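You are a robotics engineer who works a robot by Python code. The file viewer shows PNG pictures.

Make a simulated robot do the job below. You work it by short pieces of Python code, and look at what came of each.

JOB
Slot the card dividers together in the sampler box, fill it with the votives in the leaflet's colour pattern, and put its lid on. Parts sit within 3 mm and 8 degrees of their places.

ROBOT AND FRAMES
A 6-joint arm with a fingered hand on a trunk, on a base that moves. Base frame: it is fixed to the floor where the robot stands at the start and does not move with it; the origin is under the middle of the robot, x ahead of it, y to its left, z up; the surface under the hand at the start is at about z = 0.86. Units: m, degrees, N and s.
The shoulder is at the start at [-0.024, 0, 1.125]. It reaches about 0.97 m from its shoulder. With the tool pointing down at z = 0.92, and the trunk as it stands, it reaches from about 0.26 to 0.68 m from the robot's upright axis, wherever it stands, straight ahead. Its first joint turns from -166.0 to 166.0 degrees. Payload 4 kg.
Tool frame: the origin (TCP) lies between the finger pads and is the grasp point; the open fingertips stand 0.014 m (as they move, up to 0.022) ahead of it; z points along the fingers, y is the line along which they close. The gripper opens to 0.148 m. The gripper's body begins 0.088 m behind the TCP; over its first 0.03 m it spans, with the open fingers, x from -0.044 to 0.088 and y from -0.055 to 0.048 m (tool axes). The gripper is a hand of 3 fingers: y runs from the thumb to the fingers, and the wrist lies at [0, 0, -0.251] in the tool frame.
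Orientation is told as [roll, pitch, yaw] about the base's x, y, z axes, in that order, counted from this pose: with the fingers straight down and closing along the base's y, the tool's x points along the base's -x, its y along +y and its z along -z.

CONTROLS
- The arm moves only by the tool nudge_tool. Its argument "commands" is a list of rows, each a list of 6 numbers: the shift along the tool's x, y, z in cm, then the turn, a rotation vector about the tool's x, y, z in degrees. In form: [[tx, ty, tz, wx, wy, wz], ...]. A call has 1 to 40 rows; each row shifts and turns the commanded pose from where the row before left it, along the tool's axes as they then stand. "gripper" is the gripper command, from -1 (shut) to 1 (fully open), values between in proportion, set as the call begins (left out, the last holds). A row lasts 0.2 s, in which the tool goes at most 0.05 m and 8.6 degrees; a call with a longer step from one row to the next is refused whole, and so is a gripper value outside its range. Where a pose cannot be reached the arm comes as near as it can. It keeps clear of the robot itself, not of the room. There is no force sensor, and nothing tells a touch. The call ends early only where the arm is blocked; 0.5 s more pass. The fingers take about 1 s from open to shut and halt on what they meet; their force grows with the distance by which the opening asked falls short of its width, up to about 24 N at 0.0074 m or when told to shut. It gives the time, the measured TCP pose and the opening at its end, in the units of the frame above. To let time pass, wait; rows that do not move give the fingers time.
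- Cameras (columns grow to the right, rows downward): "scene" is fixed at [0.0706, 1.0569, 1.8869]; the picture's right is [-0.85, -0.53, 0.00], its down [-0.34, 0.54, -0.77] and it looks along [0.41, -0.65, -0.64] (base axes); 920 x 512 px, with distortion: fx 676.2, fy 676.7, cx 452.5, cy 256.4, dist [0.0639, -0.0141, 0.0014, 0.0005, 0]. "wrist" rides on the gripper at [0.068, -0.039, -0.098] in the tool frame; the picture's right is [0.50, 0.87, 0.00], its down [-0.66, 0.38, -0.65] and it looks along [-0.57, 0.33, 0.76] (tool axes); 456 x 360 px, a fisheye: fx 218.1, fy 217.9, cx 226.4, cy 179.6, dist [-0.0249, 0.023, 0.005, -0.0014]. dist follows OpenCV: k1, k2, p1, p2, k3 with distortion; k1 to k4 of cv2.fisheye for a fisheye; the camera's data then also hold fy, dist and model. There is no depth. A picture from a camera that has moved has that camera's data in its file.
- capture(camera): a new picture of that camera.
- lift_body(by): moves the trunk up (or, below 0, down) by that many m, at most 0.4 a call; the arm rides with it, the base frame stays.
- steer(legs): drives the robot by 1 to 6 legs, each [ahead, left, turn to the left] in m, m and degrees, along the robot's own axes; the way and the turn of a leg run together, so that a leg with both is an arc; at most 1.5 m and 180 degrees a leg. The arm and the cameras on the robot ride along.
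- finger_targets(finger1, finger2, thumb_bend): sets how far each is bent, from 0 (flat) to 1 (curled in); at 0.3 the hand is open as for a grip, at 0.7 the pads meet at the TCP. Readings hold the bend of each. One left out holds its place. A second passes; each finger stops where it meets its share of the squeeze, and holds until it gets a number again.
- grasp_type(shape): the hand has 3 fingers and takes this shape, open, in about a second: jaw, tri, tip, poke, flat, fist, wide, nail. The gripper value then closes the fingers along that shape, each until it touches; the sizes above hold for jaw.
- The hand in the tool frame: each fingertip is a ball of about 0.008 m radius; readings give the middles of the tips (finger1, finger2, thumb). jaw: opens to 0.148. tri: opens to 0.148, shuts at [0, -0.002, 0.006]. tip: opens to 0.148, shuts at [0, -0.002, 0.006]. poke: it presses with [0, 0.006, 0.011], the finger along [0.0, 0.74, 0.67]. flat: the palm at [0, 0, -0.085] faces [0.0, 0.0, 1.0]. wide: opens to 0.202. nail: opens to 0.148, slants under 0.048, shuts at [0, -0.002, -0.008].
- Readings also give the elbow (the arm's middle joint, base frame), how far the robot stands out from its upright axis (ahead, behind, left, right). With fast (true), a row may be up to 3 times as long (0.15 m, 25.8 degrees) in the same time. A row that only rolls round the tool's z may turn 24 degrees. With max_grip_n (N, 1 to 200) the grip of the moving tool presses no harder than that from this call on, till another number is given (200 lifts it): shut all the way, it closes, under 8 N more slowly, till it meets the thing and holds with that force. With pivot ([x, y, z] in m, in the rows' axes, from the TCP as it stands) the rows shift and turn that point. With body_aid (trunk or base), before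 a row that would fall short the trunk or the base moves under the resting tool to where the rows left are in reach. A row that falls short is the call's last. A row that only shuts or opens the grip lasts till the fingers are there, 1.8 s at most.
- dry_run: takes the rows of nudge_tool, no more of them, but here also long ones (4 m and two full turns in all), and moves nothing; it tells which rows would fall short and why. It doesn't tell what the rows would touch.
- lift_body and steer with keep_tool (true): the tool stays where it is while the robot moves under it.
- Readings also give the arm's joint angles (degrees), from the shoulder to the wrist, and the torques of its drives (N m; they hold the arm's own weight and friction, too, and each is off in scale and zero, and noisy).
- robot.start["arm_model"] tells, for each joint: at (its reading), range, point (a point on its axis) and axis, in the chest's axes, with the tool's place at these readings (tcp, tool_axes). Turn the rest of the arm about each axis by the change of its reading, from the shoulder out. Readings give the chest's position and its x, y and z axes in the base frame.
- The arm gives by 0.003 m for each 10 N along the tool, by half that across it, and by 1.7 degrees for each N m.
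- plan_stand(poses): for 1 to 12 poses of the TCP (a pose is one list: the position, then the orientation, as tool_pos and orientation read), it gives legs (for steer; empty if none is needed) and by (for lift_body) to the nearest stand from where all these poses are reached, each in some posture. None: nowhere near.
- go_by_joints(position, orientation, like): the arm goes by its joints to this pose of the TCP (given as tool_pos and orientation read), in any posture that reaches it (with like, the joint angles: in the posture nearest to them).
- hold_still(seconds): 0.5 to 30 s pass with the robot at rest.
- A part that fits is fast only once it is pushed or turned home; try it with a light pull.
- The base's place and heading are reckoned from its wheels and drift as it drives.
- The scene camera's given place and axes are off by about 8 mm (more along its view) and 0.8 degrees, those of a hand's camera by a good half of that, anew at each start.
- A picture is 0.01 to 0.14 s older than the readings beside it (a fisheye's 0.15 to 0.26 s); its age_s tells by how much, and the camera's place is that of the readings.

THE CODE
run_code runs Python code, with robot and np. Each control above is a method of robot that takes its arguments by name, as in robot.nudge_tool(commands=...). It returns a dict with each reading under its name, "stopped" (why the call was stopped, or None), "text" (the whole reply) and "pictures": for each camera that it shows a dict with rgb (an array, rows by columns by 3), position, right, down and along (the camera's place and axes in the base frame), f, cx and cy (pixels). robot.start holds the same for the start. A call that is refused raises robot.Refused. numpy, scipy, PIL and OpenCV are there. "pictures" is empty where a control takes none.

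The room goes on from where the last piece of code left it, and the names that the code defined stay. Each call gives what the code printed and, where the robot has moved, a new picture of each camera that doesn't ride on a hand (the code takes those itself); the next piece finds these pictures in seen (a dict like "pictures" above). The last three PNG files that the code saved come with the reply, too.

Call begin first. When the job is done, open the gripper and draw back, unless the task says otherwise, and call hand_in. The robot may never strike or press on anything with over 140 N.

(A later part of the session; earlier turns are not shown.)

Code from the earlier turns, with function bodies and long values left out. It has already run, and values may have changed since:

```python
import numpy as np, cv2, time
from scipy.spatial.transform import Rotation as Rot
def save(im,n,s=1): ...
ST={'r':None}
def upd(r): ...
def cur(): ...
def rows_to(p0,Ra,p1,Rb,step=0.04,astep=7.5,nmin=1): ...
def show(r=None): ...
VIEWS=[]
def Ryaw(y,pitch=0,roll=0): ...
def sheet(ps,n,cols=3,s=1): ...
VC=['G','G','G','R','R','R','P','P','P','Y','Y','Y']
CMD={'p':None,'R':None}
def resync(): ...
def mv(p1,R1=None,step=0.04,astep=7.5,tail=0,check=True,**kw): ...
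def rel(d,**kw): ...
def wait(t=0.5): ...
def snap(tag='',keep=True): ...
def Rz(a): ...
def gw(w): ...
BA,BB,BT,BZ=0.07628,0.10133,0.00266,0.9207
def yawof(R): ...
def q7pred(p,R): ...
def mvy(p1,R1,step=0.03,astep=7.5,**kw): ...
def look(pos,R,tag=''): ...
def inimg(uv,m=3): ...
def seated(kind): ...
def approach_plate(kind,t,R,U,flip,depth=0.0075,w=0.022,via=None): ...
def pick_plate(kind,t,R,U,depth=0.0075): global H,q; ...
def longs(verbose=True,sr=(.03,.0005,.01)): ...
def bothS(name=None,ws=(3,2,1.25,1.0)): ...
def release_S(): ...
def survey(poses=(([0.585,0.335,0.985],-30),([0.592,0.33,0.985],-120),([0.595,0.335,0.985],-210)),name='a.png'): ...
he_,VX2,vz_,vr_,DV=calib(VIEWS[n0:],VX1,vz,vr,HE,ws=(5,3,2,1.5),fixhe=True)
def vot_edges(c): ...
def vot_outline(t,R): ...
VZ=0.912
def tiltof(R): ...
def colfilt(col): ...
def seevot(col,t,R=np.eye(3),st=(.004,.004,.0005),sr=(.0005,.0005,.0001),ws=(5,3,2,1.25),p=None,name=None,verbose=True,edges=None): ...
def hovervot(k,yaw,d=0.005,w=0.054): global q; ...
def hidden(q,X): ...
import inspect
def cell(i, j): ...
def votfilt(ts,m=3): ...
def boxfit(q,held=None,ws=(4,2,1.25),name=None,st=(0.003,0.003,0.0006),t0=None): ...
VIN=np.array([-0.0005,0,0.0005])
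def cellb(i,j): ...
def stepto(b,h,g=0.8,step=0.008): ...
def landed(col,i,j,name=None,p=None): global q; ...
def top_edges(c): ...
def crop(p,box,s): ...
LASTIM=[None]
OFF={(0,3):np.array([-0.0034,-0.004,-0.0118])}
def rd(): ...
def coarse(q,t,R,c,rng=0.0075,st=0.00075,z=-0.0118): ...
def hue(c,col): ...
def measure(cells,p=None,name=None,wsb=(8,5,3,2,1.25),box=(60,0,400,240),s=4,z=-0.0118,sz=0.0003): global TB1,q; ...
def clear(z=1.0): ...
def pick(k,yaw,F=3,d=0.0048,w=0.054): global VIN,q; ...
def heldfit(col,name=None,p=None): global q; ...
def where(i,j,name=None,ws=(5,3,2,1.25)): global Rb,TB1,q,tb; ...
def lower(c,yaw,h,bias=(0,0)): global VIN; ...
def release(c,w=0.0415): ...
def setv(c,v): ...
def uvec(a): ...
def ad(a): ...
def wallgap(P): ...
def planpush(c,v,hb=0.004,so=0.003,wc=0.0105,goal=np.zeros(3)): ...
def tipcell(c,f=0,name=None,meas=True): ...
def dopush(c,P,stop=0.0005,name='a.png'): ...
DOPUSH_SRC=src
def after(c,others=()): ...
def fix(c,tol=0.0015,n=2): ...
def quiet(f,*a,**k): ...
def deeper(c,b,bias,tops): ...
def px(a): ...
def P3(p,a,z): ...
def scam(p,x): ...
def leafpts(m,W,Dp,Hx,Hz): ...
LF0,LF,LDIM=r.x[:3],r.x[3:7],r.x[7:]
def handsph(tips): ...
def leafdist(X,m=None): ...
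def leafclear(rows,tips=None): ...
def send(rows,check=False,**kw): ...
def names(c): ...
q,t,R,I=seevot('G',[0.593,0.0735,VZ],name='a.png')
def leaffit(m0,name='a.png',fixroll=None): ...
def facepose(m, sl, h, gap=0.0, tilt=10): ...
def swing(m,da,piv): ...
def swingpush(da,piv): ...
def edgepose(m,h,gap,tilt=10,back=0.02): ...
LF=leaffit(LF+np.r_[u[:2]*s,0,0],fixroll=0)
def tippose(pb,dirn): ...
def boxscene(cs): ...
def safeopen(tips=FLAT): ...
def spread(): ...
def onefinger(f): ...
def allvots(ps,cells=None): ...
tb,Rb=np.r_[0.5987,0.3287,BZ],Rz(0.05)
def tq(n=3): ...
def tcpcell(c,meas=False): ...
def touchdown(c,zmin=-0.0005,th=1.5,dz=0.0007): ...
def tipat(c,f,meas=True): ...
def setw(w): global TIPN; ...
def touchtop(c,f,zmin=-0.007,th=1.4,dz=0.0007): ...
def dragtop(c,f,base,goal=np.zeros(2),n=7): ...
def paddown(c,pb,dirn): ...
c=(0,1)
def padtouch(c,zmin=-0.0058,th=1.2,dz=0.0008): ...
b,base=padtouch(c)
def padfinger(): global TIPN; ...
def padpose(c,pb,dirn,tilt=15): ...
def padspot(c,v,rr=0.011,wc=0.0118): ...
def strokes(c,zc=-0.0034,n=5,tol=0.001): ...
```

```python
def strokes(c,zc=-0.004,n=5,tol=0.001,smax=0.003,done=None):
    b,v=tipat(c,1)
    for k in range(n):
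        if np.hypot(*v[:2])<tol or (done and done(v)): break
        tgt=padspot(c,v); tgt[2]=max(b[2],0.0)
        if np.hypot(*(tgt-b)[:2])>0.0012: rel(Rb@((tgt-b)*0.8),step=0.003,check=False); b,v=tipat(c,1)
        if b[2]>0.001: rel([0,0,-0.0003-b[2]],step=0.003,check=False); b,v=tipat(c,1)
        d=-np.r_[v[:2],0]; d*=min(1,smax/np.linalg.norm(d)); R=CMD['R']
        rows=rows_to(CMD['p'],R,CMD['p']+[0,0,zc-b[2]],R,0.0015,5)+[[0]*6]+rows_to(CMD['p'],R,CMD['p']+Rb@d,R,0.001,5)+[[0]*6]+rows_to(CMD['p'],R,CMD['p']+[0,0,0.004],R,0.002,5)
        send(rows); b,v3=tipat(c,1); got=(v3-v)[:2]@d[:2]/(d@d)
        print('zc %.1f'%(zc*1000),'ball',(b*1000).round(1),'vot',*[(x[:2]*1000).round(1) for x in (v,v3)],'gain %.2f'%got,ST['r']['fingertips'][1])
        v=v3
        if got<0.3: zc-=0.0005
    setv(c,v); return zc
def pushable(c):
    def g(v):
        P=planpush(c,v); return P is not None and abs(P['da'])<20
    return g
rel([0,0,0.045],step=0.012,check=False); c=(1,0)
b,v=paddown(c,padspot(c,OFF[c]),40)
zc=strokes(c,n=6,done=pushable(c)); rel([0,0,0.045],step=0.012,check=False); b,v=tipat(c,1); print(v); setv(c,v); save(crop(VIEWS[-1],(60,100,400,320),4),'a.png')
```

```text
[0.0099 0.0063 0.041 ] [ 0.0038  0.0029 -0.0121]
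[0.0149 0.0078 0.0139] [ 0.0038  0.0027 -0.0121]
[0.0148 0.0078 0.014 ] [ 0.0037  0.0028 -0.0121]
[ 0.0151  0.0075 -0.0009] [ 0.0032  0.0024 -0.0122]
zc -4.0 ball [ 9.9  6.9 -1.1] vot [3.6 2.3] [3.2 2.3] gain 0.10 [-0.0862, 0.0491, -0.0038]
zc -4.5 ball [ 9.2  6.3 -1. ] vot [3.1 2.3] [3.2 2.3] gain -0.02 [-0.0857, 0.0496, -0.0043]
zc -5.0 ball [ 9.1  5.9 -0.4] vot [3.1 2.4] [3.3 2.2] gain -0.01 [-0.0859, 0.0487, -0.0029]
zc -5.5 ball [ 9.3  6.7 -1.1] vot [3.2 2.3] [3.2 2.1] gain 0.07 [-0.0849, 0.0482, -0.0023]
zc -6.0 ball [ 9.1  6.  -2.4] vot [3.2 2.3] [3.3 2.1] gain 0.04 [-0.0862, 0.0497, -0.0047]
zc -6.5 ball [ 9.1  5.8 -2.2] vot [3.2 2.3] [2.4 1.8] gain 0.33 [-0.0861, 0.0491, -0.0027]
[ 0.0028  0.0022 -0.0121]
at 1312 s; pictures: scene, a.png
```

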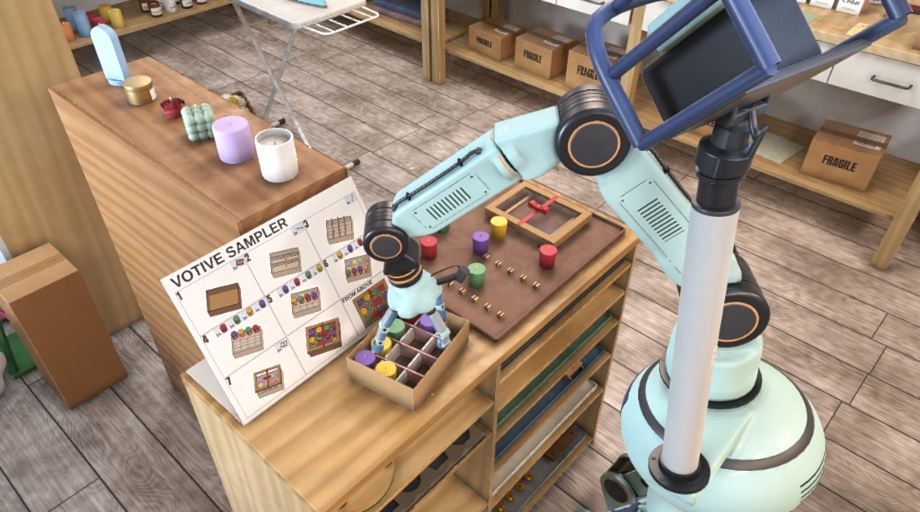

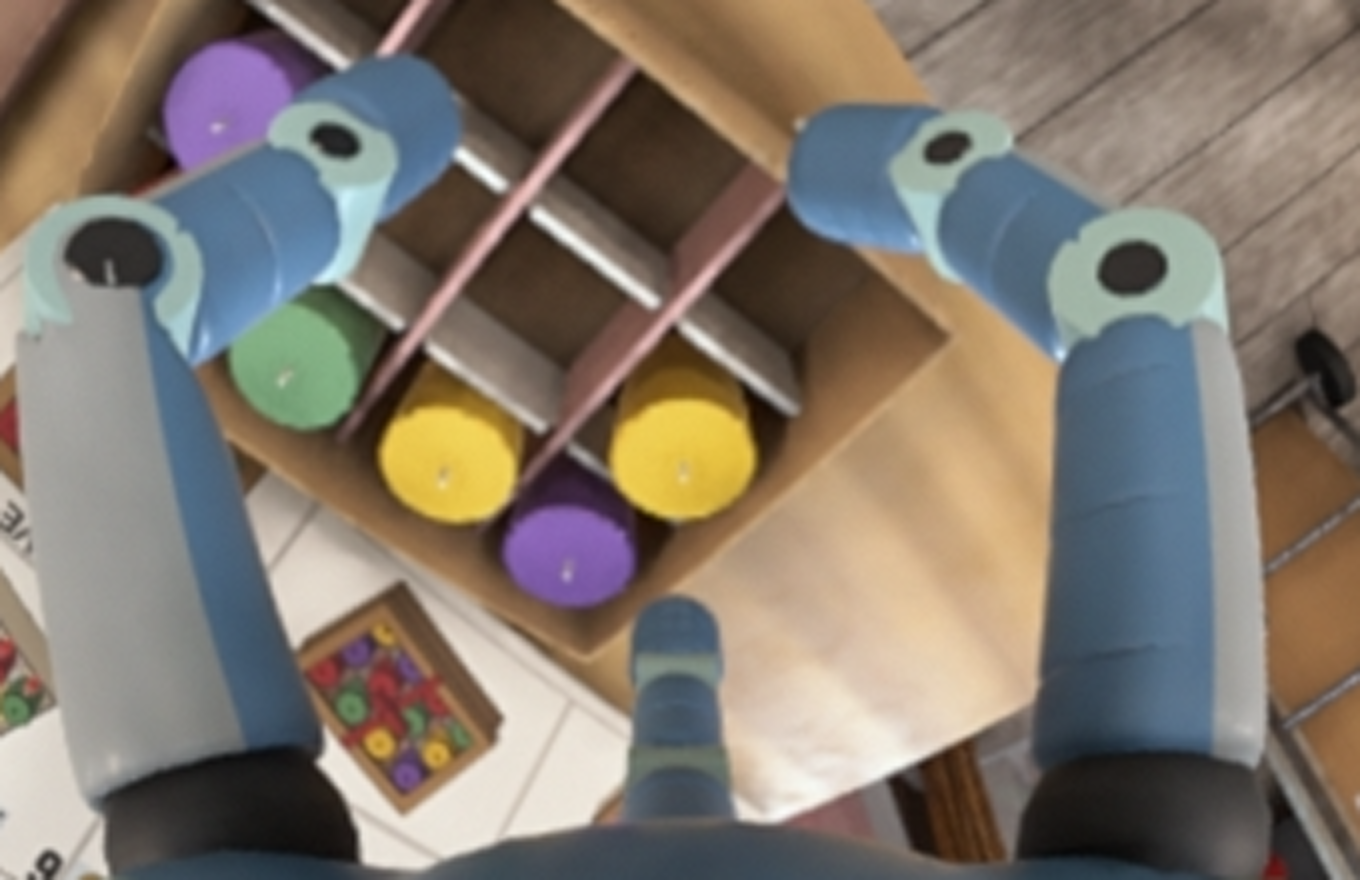

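```python
W_,Dp_,Hx_,Hz_=LDIM; LN=Rz(LF[2])@np.array([Hz_,0,-Hx_])/np.hypot(Hx_,Hz_); LP=np.array([LF[0],LF[1],0.859]); print(LN,LP)
def bestpush(c,goal=np.zeros(3)):
    L=[planpush(c,OFF[c],hb=hb,so=so,goal=goal) for hb,so in ((0.004,0.003),(0.004,0.002),(0.005,0.0015),(0.0055,0.001))]
    L=[(abs(P['da'])+3*k,k,P) for k,P in enumerate(L) if P]
    return min(L,key=lambda x:x[:2])[2] if L else None
for c in ((1,0),(0,1),(0,0)): print(c,OFF[c],bestpush(c))
```

```text
[ 0.8508 -0.1631 -0.4995] [0.7725 0.6129 0.859 ]
(1, 0) [ 0.0028  0.0022 -0.0121] {'a': np.float64(22.599394786500206), 'da': np.int64(-15), 'u': array([0.9232, 0.3843, 0.    ]), 'Ps': array([0.0273, 0.0124, 0.    ]), 'f': 1, 'yaw': np.int64(-25), 'tcp': array([0.599 , 0.4138, 0.92  ]), 'hb': 0.0055, 'D': np.float64(0.025509475019311126), 'goal': array([0., 0., 0.])}
(0, 1) [-0.0026  0.0029 -0.0121] {'a': np.float64(131.98440354111975), 'da': np.int64(0), 'u': array([-0.6689,  0.7433,  0.    ]), 'Ps': array([-0.0225,  0.025 ,  0.    ]), 'f': 0, 'yaw': np.int64(5), 'tcp': array([0.6507, 0.3673, 0.92  ]), 'hb': 0.004, 'D': np.float64(0.02662820323027551), 'goal': array([0., 0., 0.])}
(0, 0) [ 0.0018  0.0003 -0.0122] None
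at 1312 s; pictures: none, as the robot has not moved
```

```python
def compact(w=0.054):
    send([[0]*6],max_grip_n=24); send([[0]*6]*6,gripper=gw(w))
exec(DOPUSH_SRC.replace("clear(0.985); mvy(","clear(0.985)\n    if abs(ad(P['yaw']-yawof(CMD['R'])))>15 or ST['r']['bend'][f]<0.5 or abs(CMD['R'][2,2])<0.999: compact()\n    mvy("))
def fix(c,tol=0.0015,n=2,maxda=45):
    for k in range(n):
        if np.hypot(*OFF[c][:2])<tol: break
        P=bestpush(c)
        if P is None or abs(P['da'])>maxda: print('no plan',P); break
        dopush(c,P)
    print('RESULT',c,(OFF[c]*1000).round(1))
clear(1.0); compact(); print(ST['r']['shape'],ST['r']['fingertips'])
fix((0,1),n=1); i1=LASTIM[0]; fix((1,0),n=1)
```

```text
jaw [[0.0304, 0.0164, 0.006], [-0.0308, 0.0173, 0.0056], [0.0003, -0.0347, 0.0063]]
push (0, 1) from 132 da 0 finger 0 yaw 5
Traceback (most recent call last):
  File "code142", line 13, in <module>
    fix((0,1),n=1); i1=LASTIM[0]; fix((1,0),n=1)
    ~~~^^^^^^^^^^^
  File "code142", line 10, in fix
    dopush(c,P)
    ~~~~~~^^^^^
AssertionError
at 1321 s; pictures: scene
```

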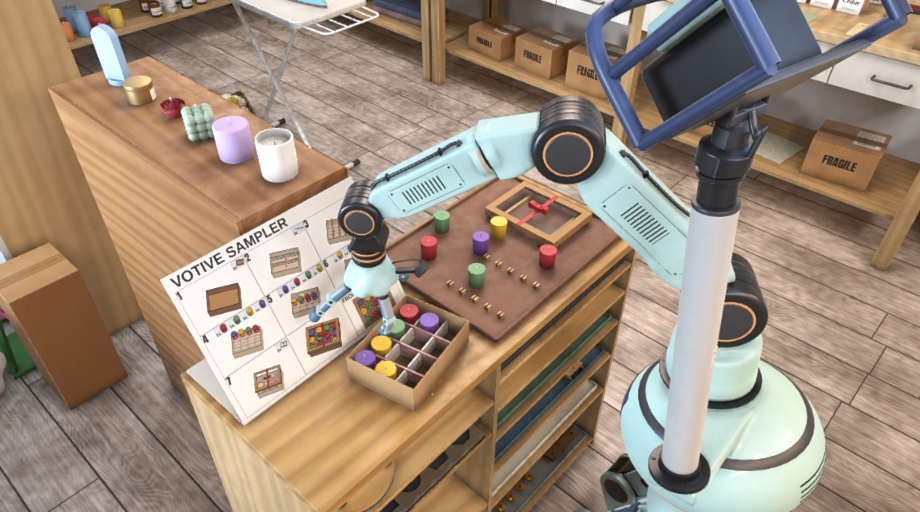

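```python
show(); print(ST['r']['fingertips']); wait(1.0); show(); print(ST['r']['fingertips'],leafclear([]))
```

```text
t 1320.7 pos [0.647, 0.3659, 0.9836] ori [0.0, 0.6, 5.4] w 0.1128 bend [0.6, 0.05, 0.0] q [-33.6, 34.2, 0.0, 81.4, -4.7, 58.6, -70.8]
[[0.0224, 0.0135, 0.0054], [-0.0943, 0.054, -0.0118], [0.0007, -0.1107, -0.0134]]
t 1321.7 pos [0.647, 0.3659, 0.9836] ori [0.0, 0.6, 5.4] w 0.1135 bend [0.6, 0.04, 0.0] q [-33.6, 34.2, 0.0, 81.4, -4.7, 58.6, -70.8]
[[0.0224, 0.0135, 0.0054], [-0.0959, 0.0553, -0.0129], [0.0002, -0.1117, -0.015]] [0.0566 0.0566]
at 1322 s; pictures: scene
```

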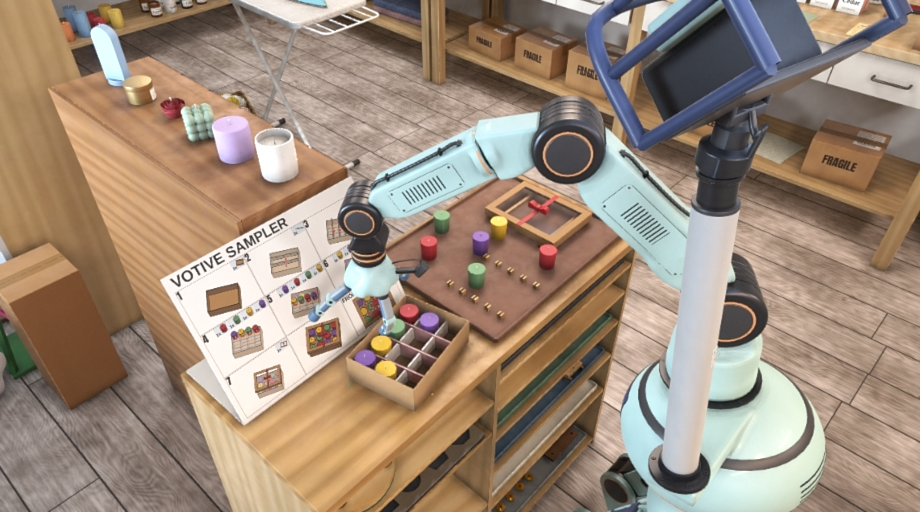

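```python
print(CMD['p'],cur()[0]); resync()
DOPUSH_SRC=DOPUSH_SRC.replace("wait(1.0); T=","wait(2.0); T=").replace(">0.018 and",">0.017 and").replace("clear(0.985); mvy(","clear(0.985)\n    if abs(ad(P['yaw']-yawof(CMD['R'])))>15 or ST['r']['bend'][f]<0.5 or abs(CMD['R'][2,2])<0.999: compact()\n    mvy(")
exec(DOPUSH_SRC)
fix((0,1),n=1); fix((1,0),n=1)
```

```text
[0.6507 0.3673 0.99  ] [0.647  0.3659 0.9836]
push (0, 1) from 132 da 0 finger 0 yaw 5
   ball [-22.6  25.1  62.9] vot [ -2.1   3.6 -12. ] box [0.5989 0.3297 0.9208] -0.05 bend 0.6 [-20.8  -6.7]
   ball [-21.4  23.7  14. ] vot [ -2.3   3.5 -11.9] box [0.5989 0.3295 0.9208] -0.04 bend 0.6 [-21.7  -6.4]
   ball [-23.1  24.6  14.1] vot [ -2.3   3.6 -11.9] box [0.5987 0.3297 0.9208] -0.04 bend 0.6 [-20.9  -6.2]
   ball [-22.2  25.   -1.6] vot [ -1.9   3.2 -12. ] box [0.5988 0.3298 0.921 ] -0.06 bend 0.6 [-21.9  -6.4]
   ball [-22.3  24.9  -7.2] vot [ -2.1   3.3 -11.9] box [0.5987 0.33   0.9211] 0.02 bend 0.6 [-21.7  -6.3]
   ball [-20.9  23.8  -7.6] vot [ -2.1   3.1 -11.9] box [0.5996 0.3295 0.9204] -0.09 bend 0.6 [-21.3  -6. ]
   ball [-19.8  22.1  -7.5] vot [ -2.1   3.2 -11.9] box [0.5994 0.3305 0.9208] -0.11 bend 0.6 [-21.6  -6.4]
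   ball [-18.4  21.7  -7.5] vot [ -1.    2.7 -12. ] box [0.5982 0.3298 0.9209] -0.07 bend 0.6 [-21.7  -5.9]
   ball [-18.4  20.2  -9.9] vot [  1.   1. -12.] box [0.5993 0.3307 0.9212] -0.08 bend 0.6 [-21.1  -6.3]
   ball [-19.3  22.   39. ] vot [  0.8   1.5 -12.1] box [0.5992 0.33   0.9214] 0.03 bend 0.6 [-20.7  -6. ]
RESULT (0, 1) [  0.8   1.5 -12.1]
push (1, 0) from 23 da -15 finger 1 yaw -25
   ball [25.  11.6 65.3] vot [  2.6   1.9 -12.1] box [0.5993 0.3291 0.9203] 0.0 bend 0.6 [-19.6  -6.4]
   ball [27.9 11.8 12.9] vot [  2.8   1.9 -12.1] box [0.5997 0.33   0.9204] 0.11 bend 0.6 [-20.2  -6.2]
   ball [27.6 12.8  0.1] vot [  2.9   1.9 -12.1] box [0.5993 0.3298 0.9211] 0.09 bend 0.6 [-20.8  -5.7]
   ball [26.7 13.  -7.3] vot [  2.7   2.1 -12.1] box [0.6002 0.3292 0.9209] 0.04 bend 0.6 [-20.6  -6.5]
   ball [26.7 11.4 -7.3] vot [  2.7   2.1 -12.1] box [0.5998 0.329  0.921 ] 0.03 bend 0.6 [-20.4  -6.2]
   ball [25.9 11.  -6.4] vot [  2.5   2.1 -12.2] box [0.5998 0.33   0.9207] 0.06 bend 0.6 [-20.2  -5.9]
   ball [23.3 10.9 -6.7] vot [  0.2   1.8 -12.2] box [0.5987 0.3301 0.9206] 0.04 bend 0.6 [-20.1  -5.6]
   ball [21.9 11.2 -6.2] vot [ -0.6   1.6 -12.1] box [0.5997 0.3295 0.9212] 0.07 bend 0.6 [-20.1  -5.7]
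   ball [24.7 11.1 41.8] vot [ -0.8   1.5 -12.1] box [0.5996 0.329  0.9208] 0.03 bend 0.6 [-19.8  -6. ]
RESULT (1, 0) [ -0.8   1.5 -12.1]
at 1359 s; pictures: scene, a.png
```

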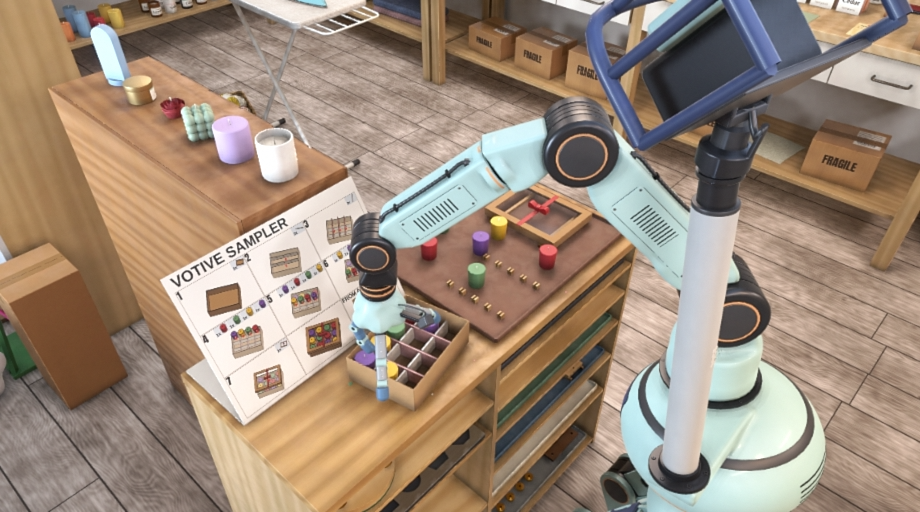

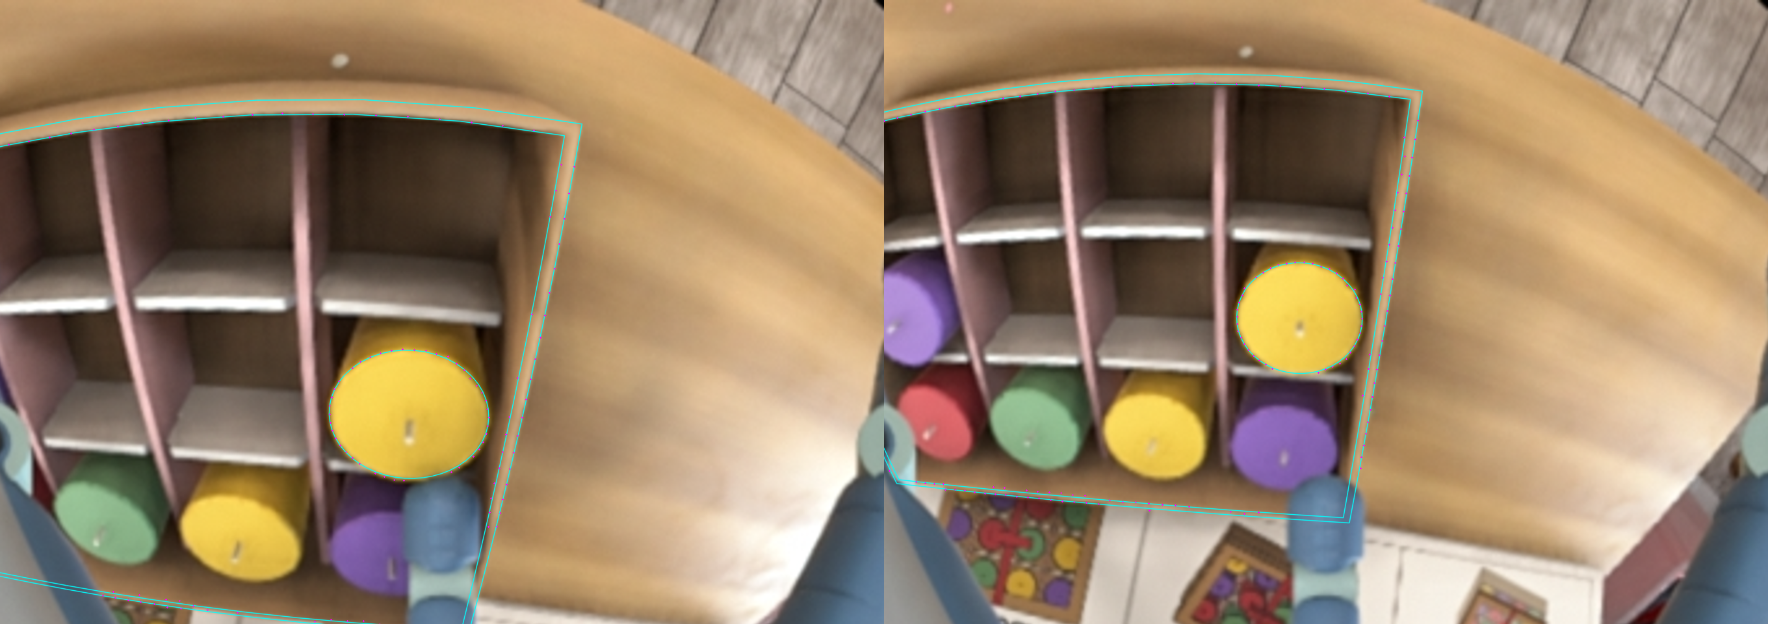

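```python
tb,Rb=np.r_[0.5992,0.3296,BZ],Rz(0.0)
for k in OFF: setv(k,OFF[k])
def via(y):
    if (CMD['p'][1]-0.13)*(y-0.13)<0: mv([0.585,0.13,max(CMD['p'][2],1.0)],step=0.03)
def pick(k,yaw,F=3,d=0.0048,w=0.054):
    global VIN,q
    clear(); compact(w); via(VX2[k][1])
    t=hovervot(k,yaw,d=d,w=w); e=q['tR'].T@(t-q['tp'])
    if abs(e[2]-0.001)>0.0007 or np.hypot(*e[:2])>0.0012:
        de=t-q['tp']; rel([0.6*de[0],0.6*de[1],0.8*(de[2]+0.001)],step=0.002,check=False); q,t,R,I=seevot(VC[k],[t[0],t[1],VZ],ws=(3,2,1.25))
    send([[0]*6]*9,gripper=-1,max_grip_n=F)
    q,t,R,I=seevot(VC[k],t,ws=(3,2,1.25)); VIN=q['tR'].T@(t-q['tp']); show()
    rel([0,0,0.01],step=0.003,check=False)
    t=heldfit(VC[k],'a.png'); return t
exec(inspect.getsource(lower).replace("clear(1.01); mvy(","clear(1.01); via(0.3); mvy("))
t=quiet(pick,0,15,F=3)
bias=(-0.0005,-0.0005)
b=quiet(lower,(1,1),15,0.007,bias=bias)
b=deeper((1,1),b,bias,(0.001,-0.003,-0.0055))
```

```text
vot [0.5914 0.0716 0.9122] tilt [-0. -0.] 43 0.17 | in tool [ 0.16 -0.42  0.68] w 0.0362
t 1375.5 pos [0.5921, 0.0724, 0.9131] ori [0.2, -0.3, 15.0] w 0.0362 bend [0.6, 0.61, 0.6] q [-1.8, 27.8, 0.0, 105.8, 0.0, 38.6, -114.4]
vot [0.591  0.073  0.9229] tilt [ 0. -0.] 38 0.15 | in tool [ 0.28 -0.58  0.45] w 0.0362
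  votive top in cell [-0.2  0.1  6.5] ori [0.2, -0.3, 15.1] w 0.0359
vot [0.5983 0.3552 0.9283] tilt [-0. -0.] 34 0.17 | in tool [ 0.51 -0.61  0.45] w 0.0359
[[0.0234, 0.0128, 0.0057], [-0.0219, 0.0127, 0.0056], [-0.0005, -0.0255, 0.0057]]
box [0.5996 0.3304 0.9215] [ 0.03 -0.   -0.46] 95 0.24 [0.09 0.14 0.12 0.05 0.06 0.13]
  votive top in cell [-0.1 -1.1  0.8] ori [0.2, -0.3, 15.1] w 0.0351
      [0.6, 0.6, 0.6] [-19.85, -5.89]
box [0.5984 0.3303 0.9209] [ 0.04  0.01 -0.45] 100 0.24 [0.09 0.14 0.12 0.05 0.06 0.13]
  votive top in cell [-0.9  0.1 -3.1] ori [0.2, -0.3, 15.1] w 0.0355
      [0.6, 0.61, 0.6] [-19.45, -5.74]
box [0.5989 0.3298 0.9216] [ 0.04  0.   -0.51] 98 0.28 [0.1  0.15 0.11 0.05 0.06 0.13]
  votive top in cell [-0.4 -0.8 -5.5] ori [0.2, -0.3, 15.1] w 0.0357
      [0.6, 0.61, 0.6] [-19.92, -5.51]
vot [0.5981 0.3537 0.9167] tilt [-0. -0.] 36 0.21 | in tool [ 0.93 -0.9  -0.04] w 0.0357
[[0.0231, 0.0124, 0.0059], [-0.0219, 0.0115, 0.0059], [-0.0005, -0.0255, 0.0057]]
at 1393 s; pictures: scene, a.png, b.png
```

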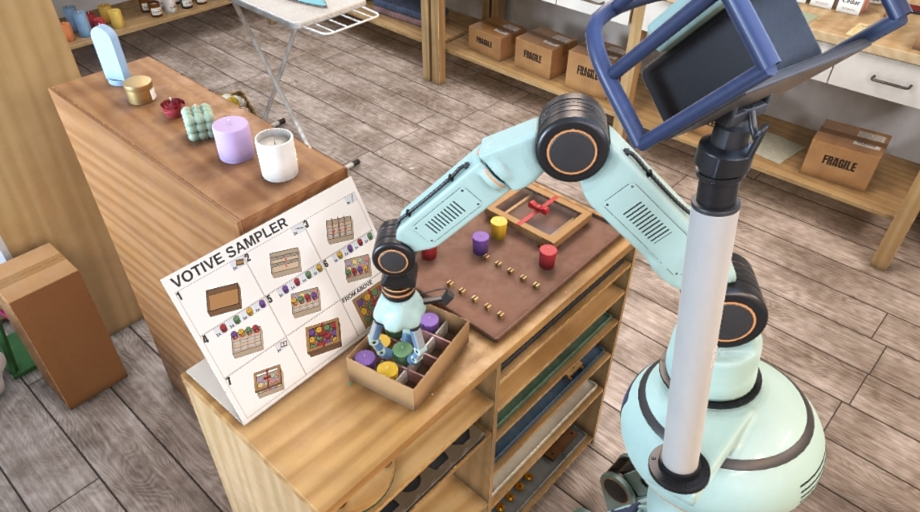

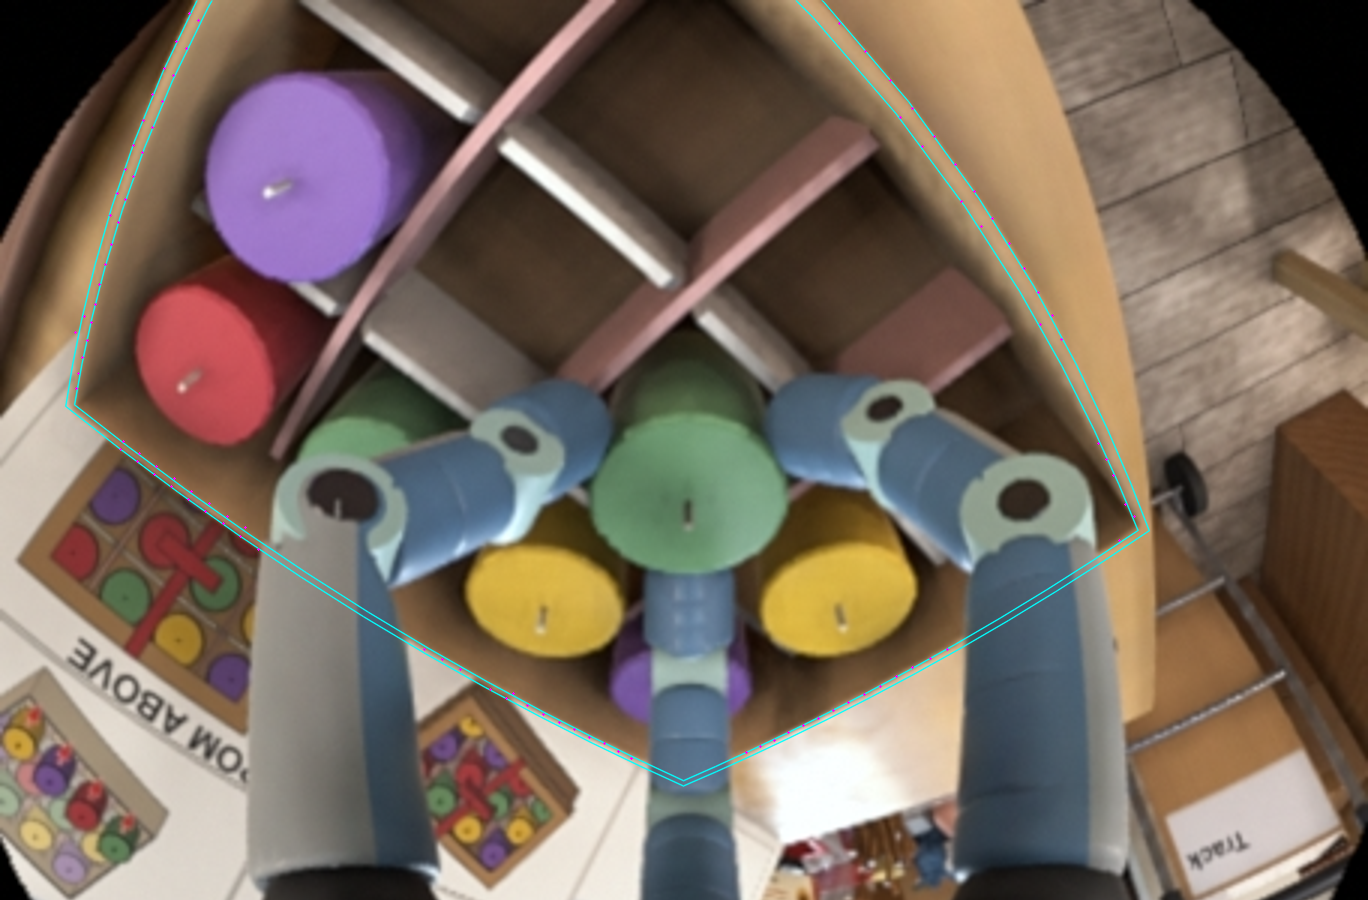

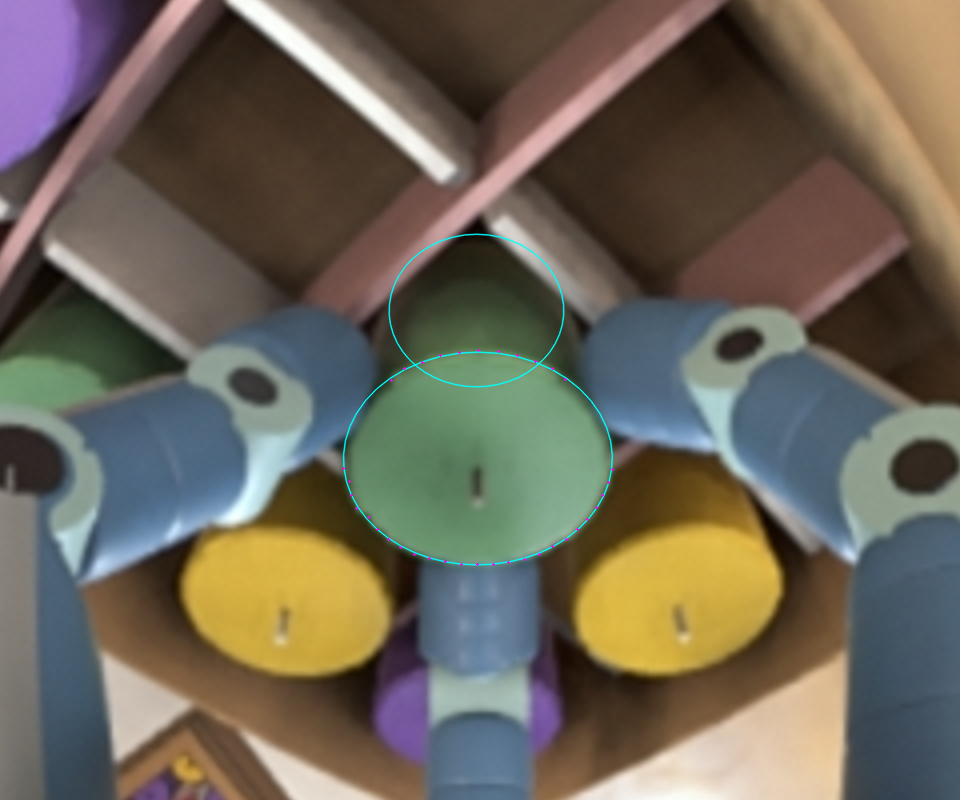

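```python
b=deeper((1,1),b,bias,(-0.0075,))
v=release((1,1),w=0.041)
o=after((1,1),[(1,0),(0,1)])
quiet(fix,(1,1))
```

```text
box [0.5987 0.3304 0.9208] [ 0.04  0.01 -0.27] 96 0.22 [0.1  0.14 0.11 0.05 0.05 0.13]
  votive top in cell [-0.3 -0.7 -7.1] ori [0.2, -0.3, 15.1] w 0.0357
      [0.61, 0.6, 0.6] [-19.99, -5.58]
vot [0.5987 0.3548 0.9137] tilt [ 0. -0.] 33 0.13 | in tool [ 0.07 -0.6   0.55] w 0.0357
[[0.0217, 0.0126, 0.0063], [-0.0219, 0.0115, 0.0059], [-0.0005, -0.0255, 0.0057]]
box [0.5987 0.3305 0.9209] [ 0.03 -0.   -0.39] 100 0.3 [0.1  0.15 0.11 0.05 0.06 0.14]
   G (1, 1) [ -0.7  -0.9 -12.1] |1.1| 29 0.32
t 1395.8 pos [0.5998, 0.3554, 0.9149] ori [0.2, -0.3, 15.1] w 0.0401 bend [0.59, 0.59, 0.59] q [-33.9, 33.3, 0.0, 96.7, -6.1, 43.5, -78.2]
box [0.5996 0.3306 0.9206] [-0.    0.   -0.11] 107 0.17 [0.11 0.13 0.16 0.06 0.06 0.11]
   G (1, 1) [ -0.5  -1.  -12.2] |1.1| 39 0.12
   Y (1, 0) [ -0.7   2.3 -12.2] |2.4| 21 0.13
   Y (0, 1) [  1.1   1.9 -12.2] |2.2| 22 0.2
RESULT (1, 1) [ -0.5  -1.  -12.2]
at 1398 s; pictures: scene, a.png, b.png
```

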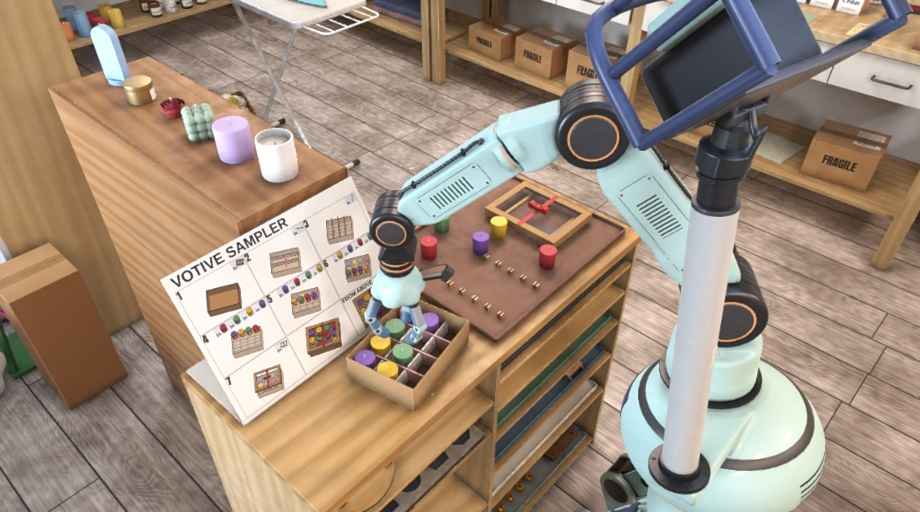

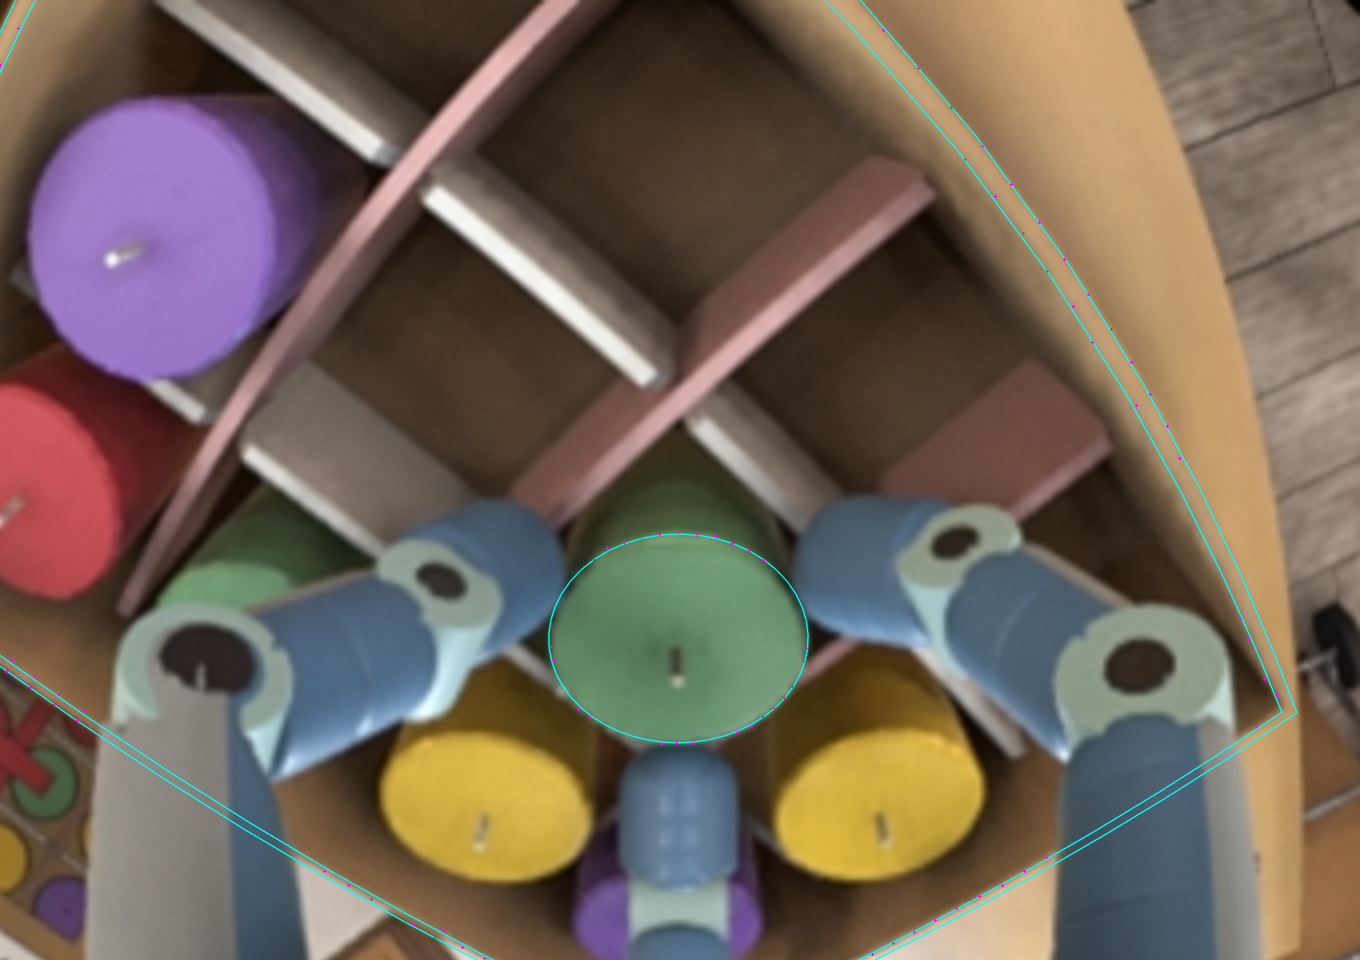

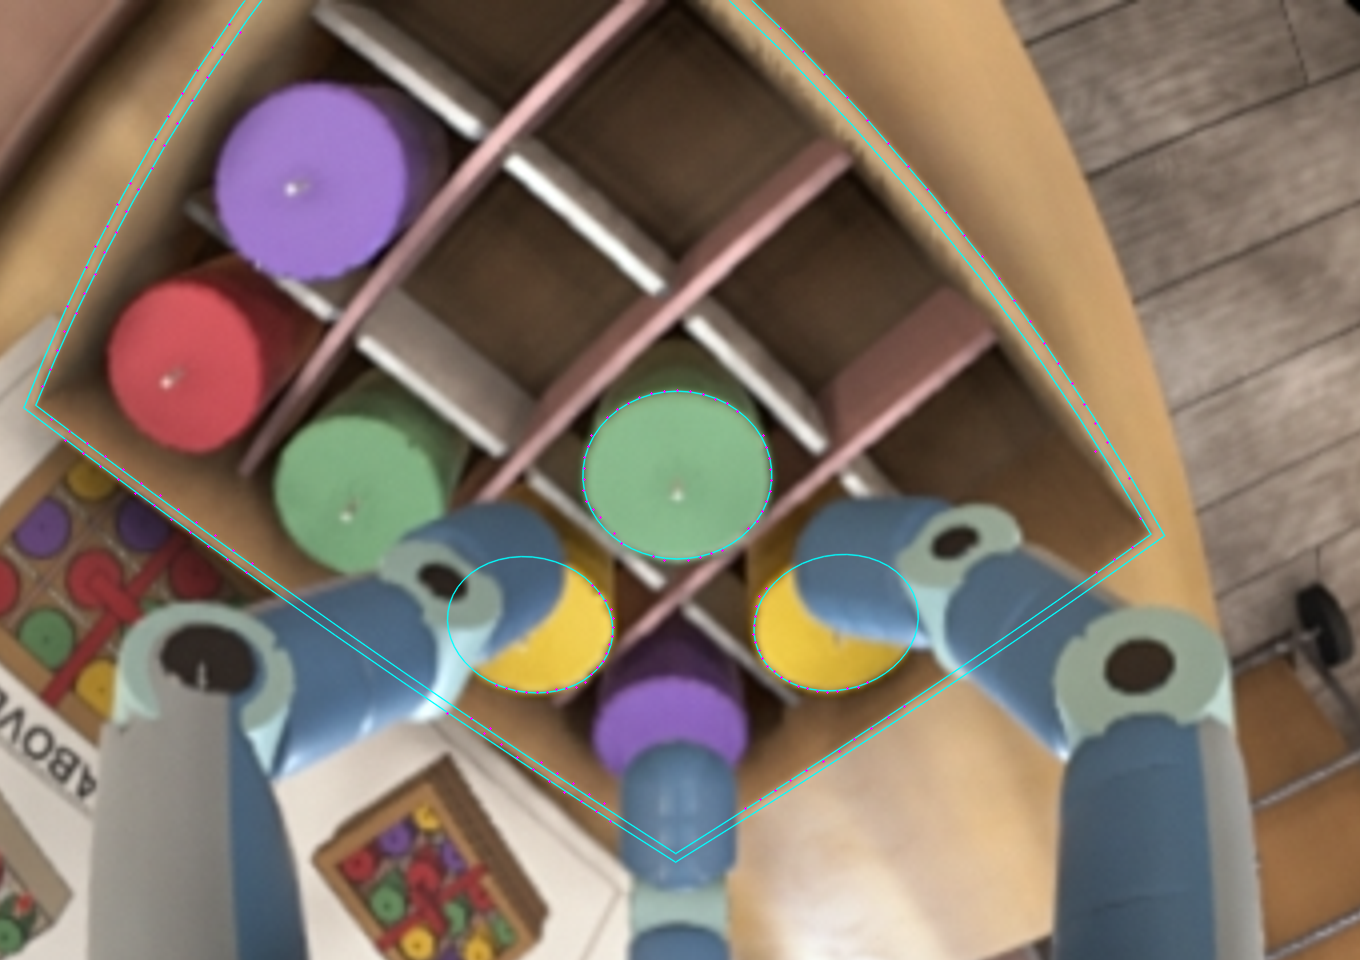

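```python
t=quiet(pick,3,30,F=3)
bias=(0.0005,0.0)
b=quiet(lower,(1,2),30,0.007,bias=bias)
b=deeper((1,2),b,bias,(0.001,-0.003,-0.006))
```

```text
vot [0.7351 0.0463 0.9117] tilt [-0. -0.] 55 0.21 | in tool [-0.82 -0.03  0.91] w 0.0364
t 1415.6 pos [0.7347, 0.0464, 0.9127] ori [-0.1, -0.3, 30.2] w 0.0364 bend [0.61, 0.6, 0.6] q [-1.5, 46.5, 0.0, 67.9, 0.0, 57.6, -129.8]
vot [0.7343 0.0453 0.9212] tilt [ 0. -0.] 40 0.18 | in tool [-0.68 -0.09  0.8 ] w 0.0364
  votive top in cell [ 0.7 -0.5  6.9] ori [-0.2, -0.4, 30.0] w 0.0369
vot [0.5996 0.3043 0.9279] tilt [-0. -0.] 38 0.17 | in tool [-0.92 -0.04  0.97] w 0.0369
[[0.0216, 0.0128, 0.0061], [-0.0226, 0.0134, 0.0056], [-0.0004, -0.0258, 0.0056]]
box [0.5978 0.3295 0.9215] [ 0.   -0.    0.04] 71 0.13 [0.17 0.08 0.14 0.05 0.06 0.11]
  votive top in cell [ 1.  -0.5  0.4] ori [-0.2, -0.4, 30.0] w 0.0367
      [0.61, 0.6, 0.6] [-18.92, -6.03]
box [0.5983 0.3295 0.9215] [ 0.02 -0.   -0.1 ] 70 0.16 [0.17 0.08 0.16 0.05 0.06 0.12]
  votive top in cell [ 0.6 -0.5 -3.2] ori [-0.2, -0.4, 30.0] w 0.0371
      [0.61, 0.6, 0.6] [-19.26, -5.76]
box [0.5987 0.3292 0.9212] [ 0.02 -0.   -0.1 ] 68 0.15 [0.17 0.08 0.14 0.05 0.06 0.13]
  votive top in cell [ 1.3  0.9 -5.7] ori [-0.2, -0.4, 30.0] w 0.037
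      [0.6, 0.6, 0.6] [-19.42, -5.29]
vot [0.5995 0.3046 0.9162] tilt [-0. -0.] 35 0.16 | in tool [-0.14 -0.38  0.1 ] w 0.037
[[0.0222, 0.0135, 0.006], [-0.0231, 0.0132, 0.0045], [-0.0004, -0.0258, 0.0056]]
at 1434 s; pictures: scene, a.png, b.png
```

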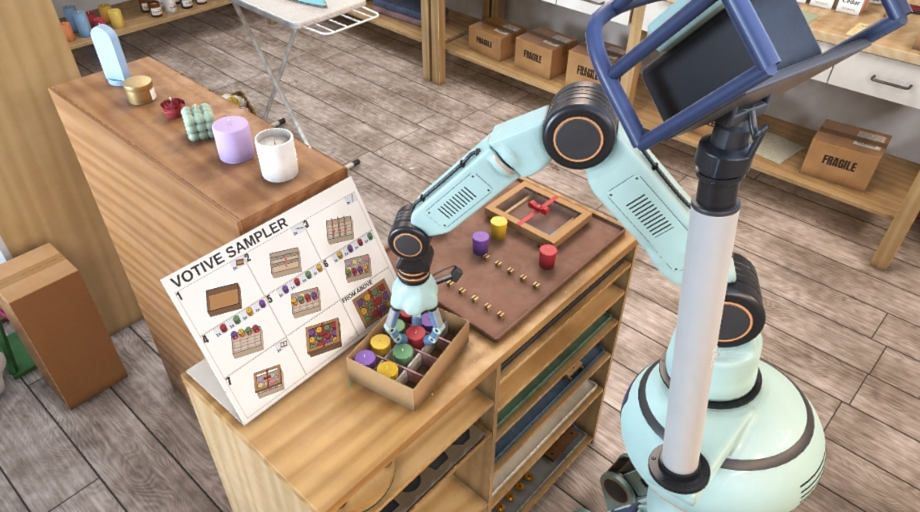

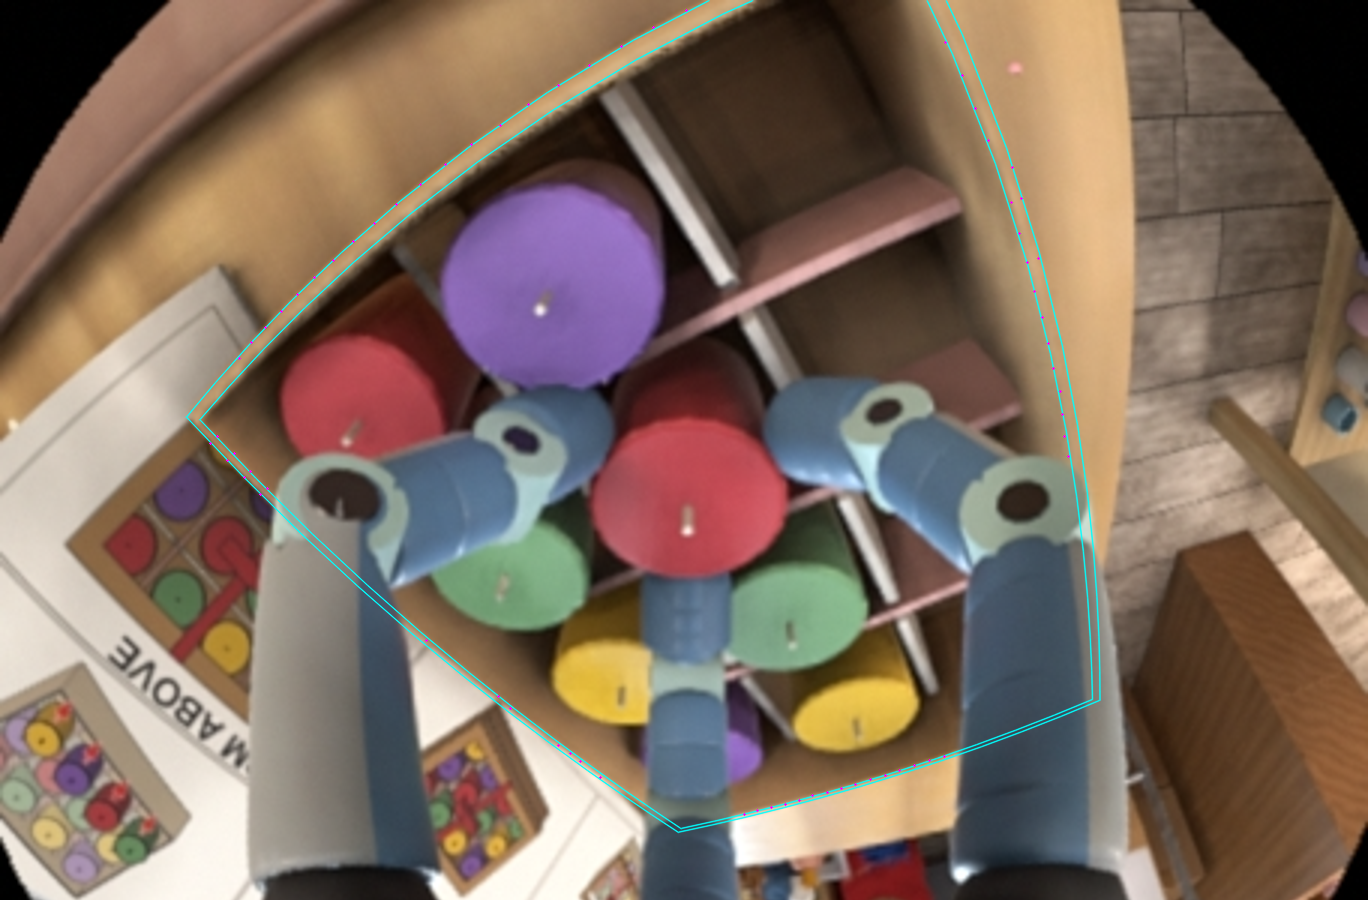

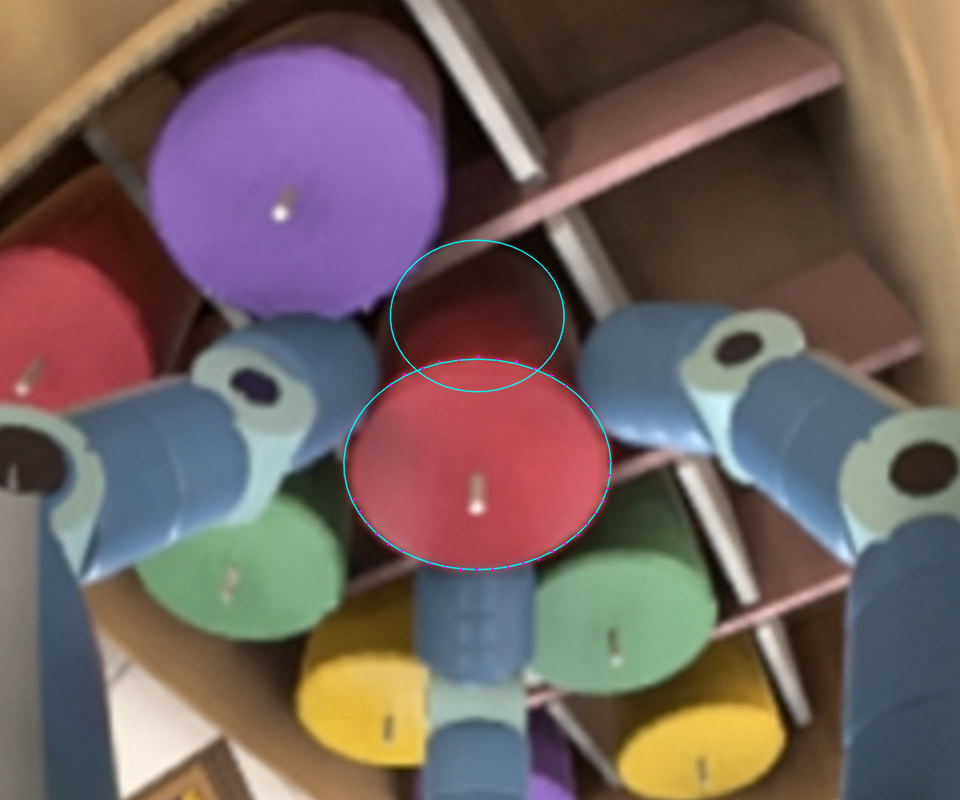

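```python
b=deeper((1,2),b+[0.0003,0,0],(0.0002,0),(-0.006,))
v=release((1,2),w=0.0405)
o=after((1,2))
def fullsurvey(poses=(([0.595,0.33,0.985],-30),([0.60,0.30,0.985],-120),([0.60,0.36,0.985],60)),name='a.png'):
    clear(0.985); mvy(np.array(poses[0][0]),Ryaw(poses[0][1])); spread(); wait(1.0); ps=[look(np.array(P),Ryaw(y),'S') for P,y in poses]
    allvots(ps); sheet([crop(p,(60,0,400,230),2.5) for p in ps],name,2); return ps
ps=fullsurvey()
```

```text
box [0.5996 0.3296 0.9207] [-0.   -0.01 -0.15] 76 0.22 [0.17 0.08 0.16 0.05 0.06 0.13]
  votive top in cell [-0.6  0.2 -6.3] ori [-0.2, -0.4, 30.0] w 0.037
      [0.6, 0.6, 0.6] [-19.39, -6.05]
vot [0.5985 0.3043 0.9151] tilt [-0. -0.] 36 0.17 | in tool [-0.17 -0.32  0.15] w 0.037
[[0.0222, 0.0135, 0.006], [-0.0231, 0.0132, 0.0045], [-0.0004, -0.0258, 0.0056]]
box [0.5997 0.3296 0.9208] [-0.02 -0.01 -0.13] 69 0.23 [0.18 0.08 0.16 0.05 0.06 0.13]
   R (1, 2) [ -0.8   0.1 -12.1] |0.8| 32 0.25
t 1436.0 pos [0.5985, 0.3047, 0.9158] ori [-0.2, -0.4, 30.0] w 0.0394 bend [0.59, 0.6, 0.59] q [-28.7, 30.7, 0.0, 100.9, -5.5, 41.4, -98.6]
box [0.5984 0.3295 0.9204] [ 0.02  0.01 -0.03] 120 0.17 [0.12 0.1  0.16 0.05 0.06 0.1 ]
   R (1, 2) [ -0.4   0.4 -12.1] |0.5| 37 0.18
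box [0.5997 0.3296 0.9212] [-0.    0.02  0.06] 161 0.19 [0.09 0.12 0.14 0.06 0.05 0.08]
box [0.5995 0.3294 0.9204] [-0.01  0.   -0.06] 141 0.23 [0.09 0.27 0.17 0.06 0.06 0.09]
box [0.5988 0.3297 0.9203] [-0.    0.   -0.01] 121 0.21 [0.09 0.3  0.18 0.06 0.06 0.1 ]
P (0, 0) [2.2 0. ] |2.2| [[2.2, 0.0], [2.1, 0.1]]
Y (0, 1) [0.8 1.4] |1.6| [[0.8, 1.3], [0.8, 1.7], [0.9, 1.1]]
G (0, 2) [0.7 1.1] |1.3| [[0.7, 1.1], [0.8, 1.2], [0.7, 0.9]]
R (0, 3) [0.6 0.7] |0.9| [[0.5, 0.7], [0.6, 0.7]]
Y (1, 0) [-0.9  1.8] |2.0| [[-1.0, 1.7], [-0.7, 1.9]]
G (1, 1) [-0.6 -0.6] |0.9| [[-0.7, -0.8], [-0.7, -0.3], [-0.4, -0.8]]
R (1, 2) [-0.5 -0.1] |0.5| [[-0.4, 0.0], [-0.6, 0.2], [-0.5, -0.4]]
P (1, 3) [0.9 1.3] |1.6| [[1.0, 1.4], [0.8, 1.2]]
at 1454 s; pictures: scene, b.png, a.png
```

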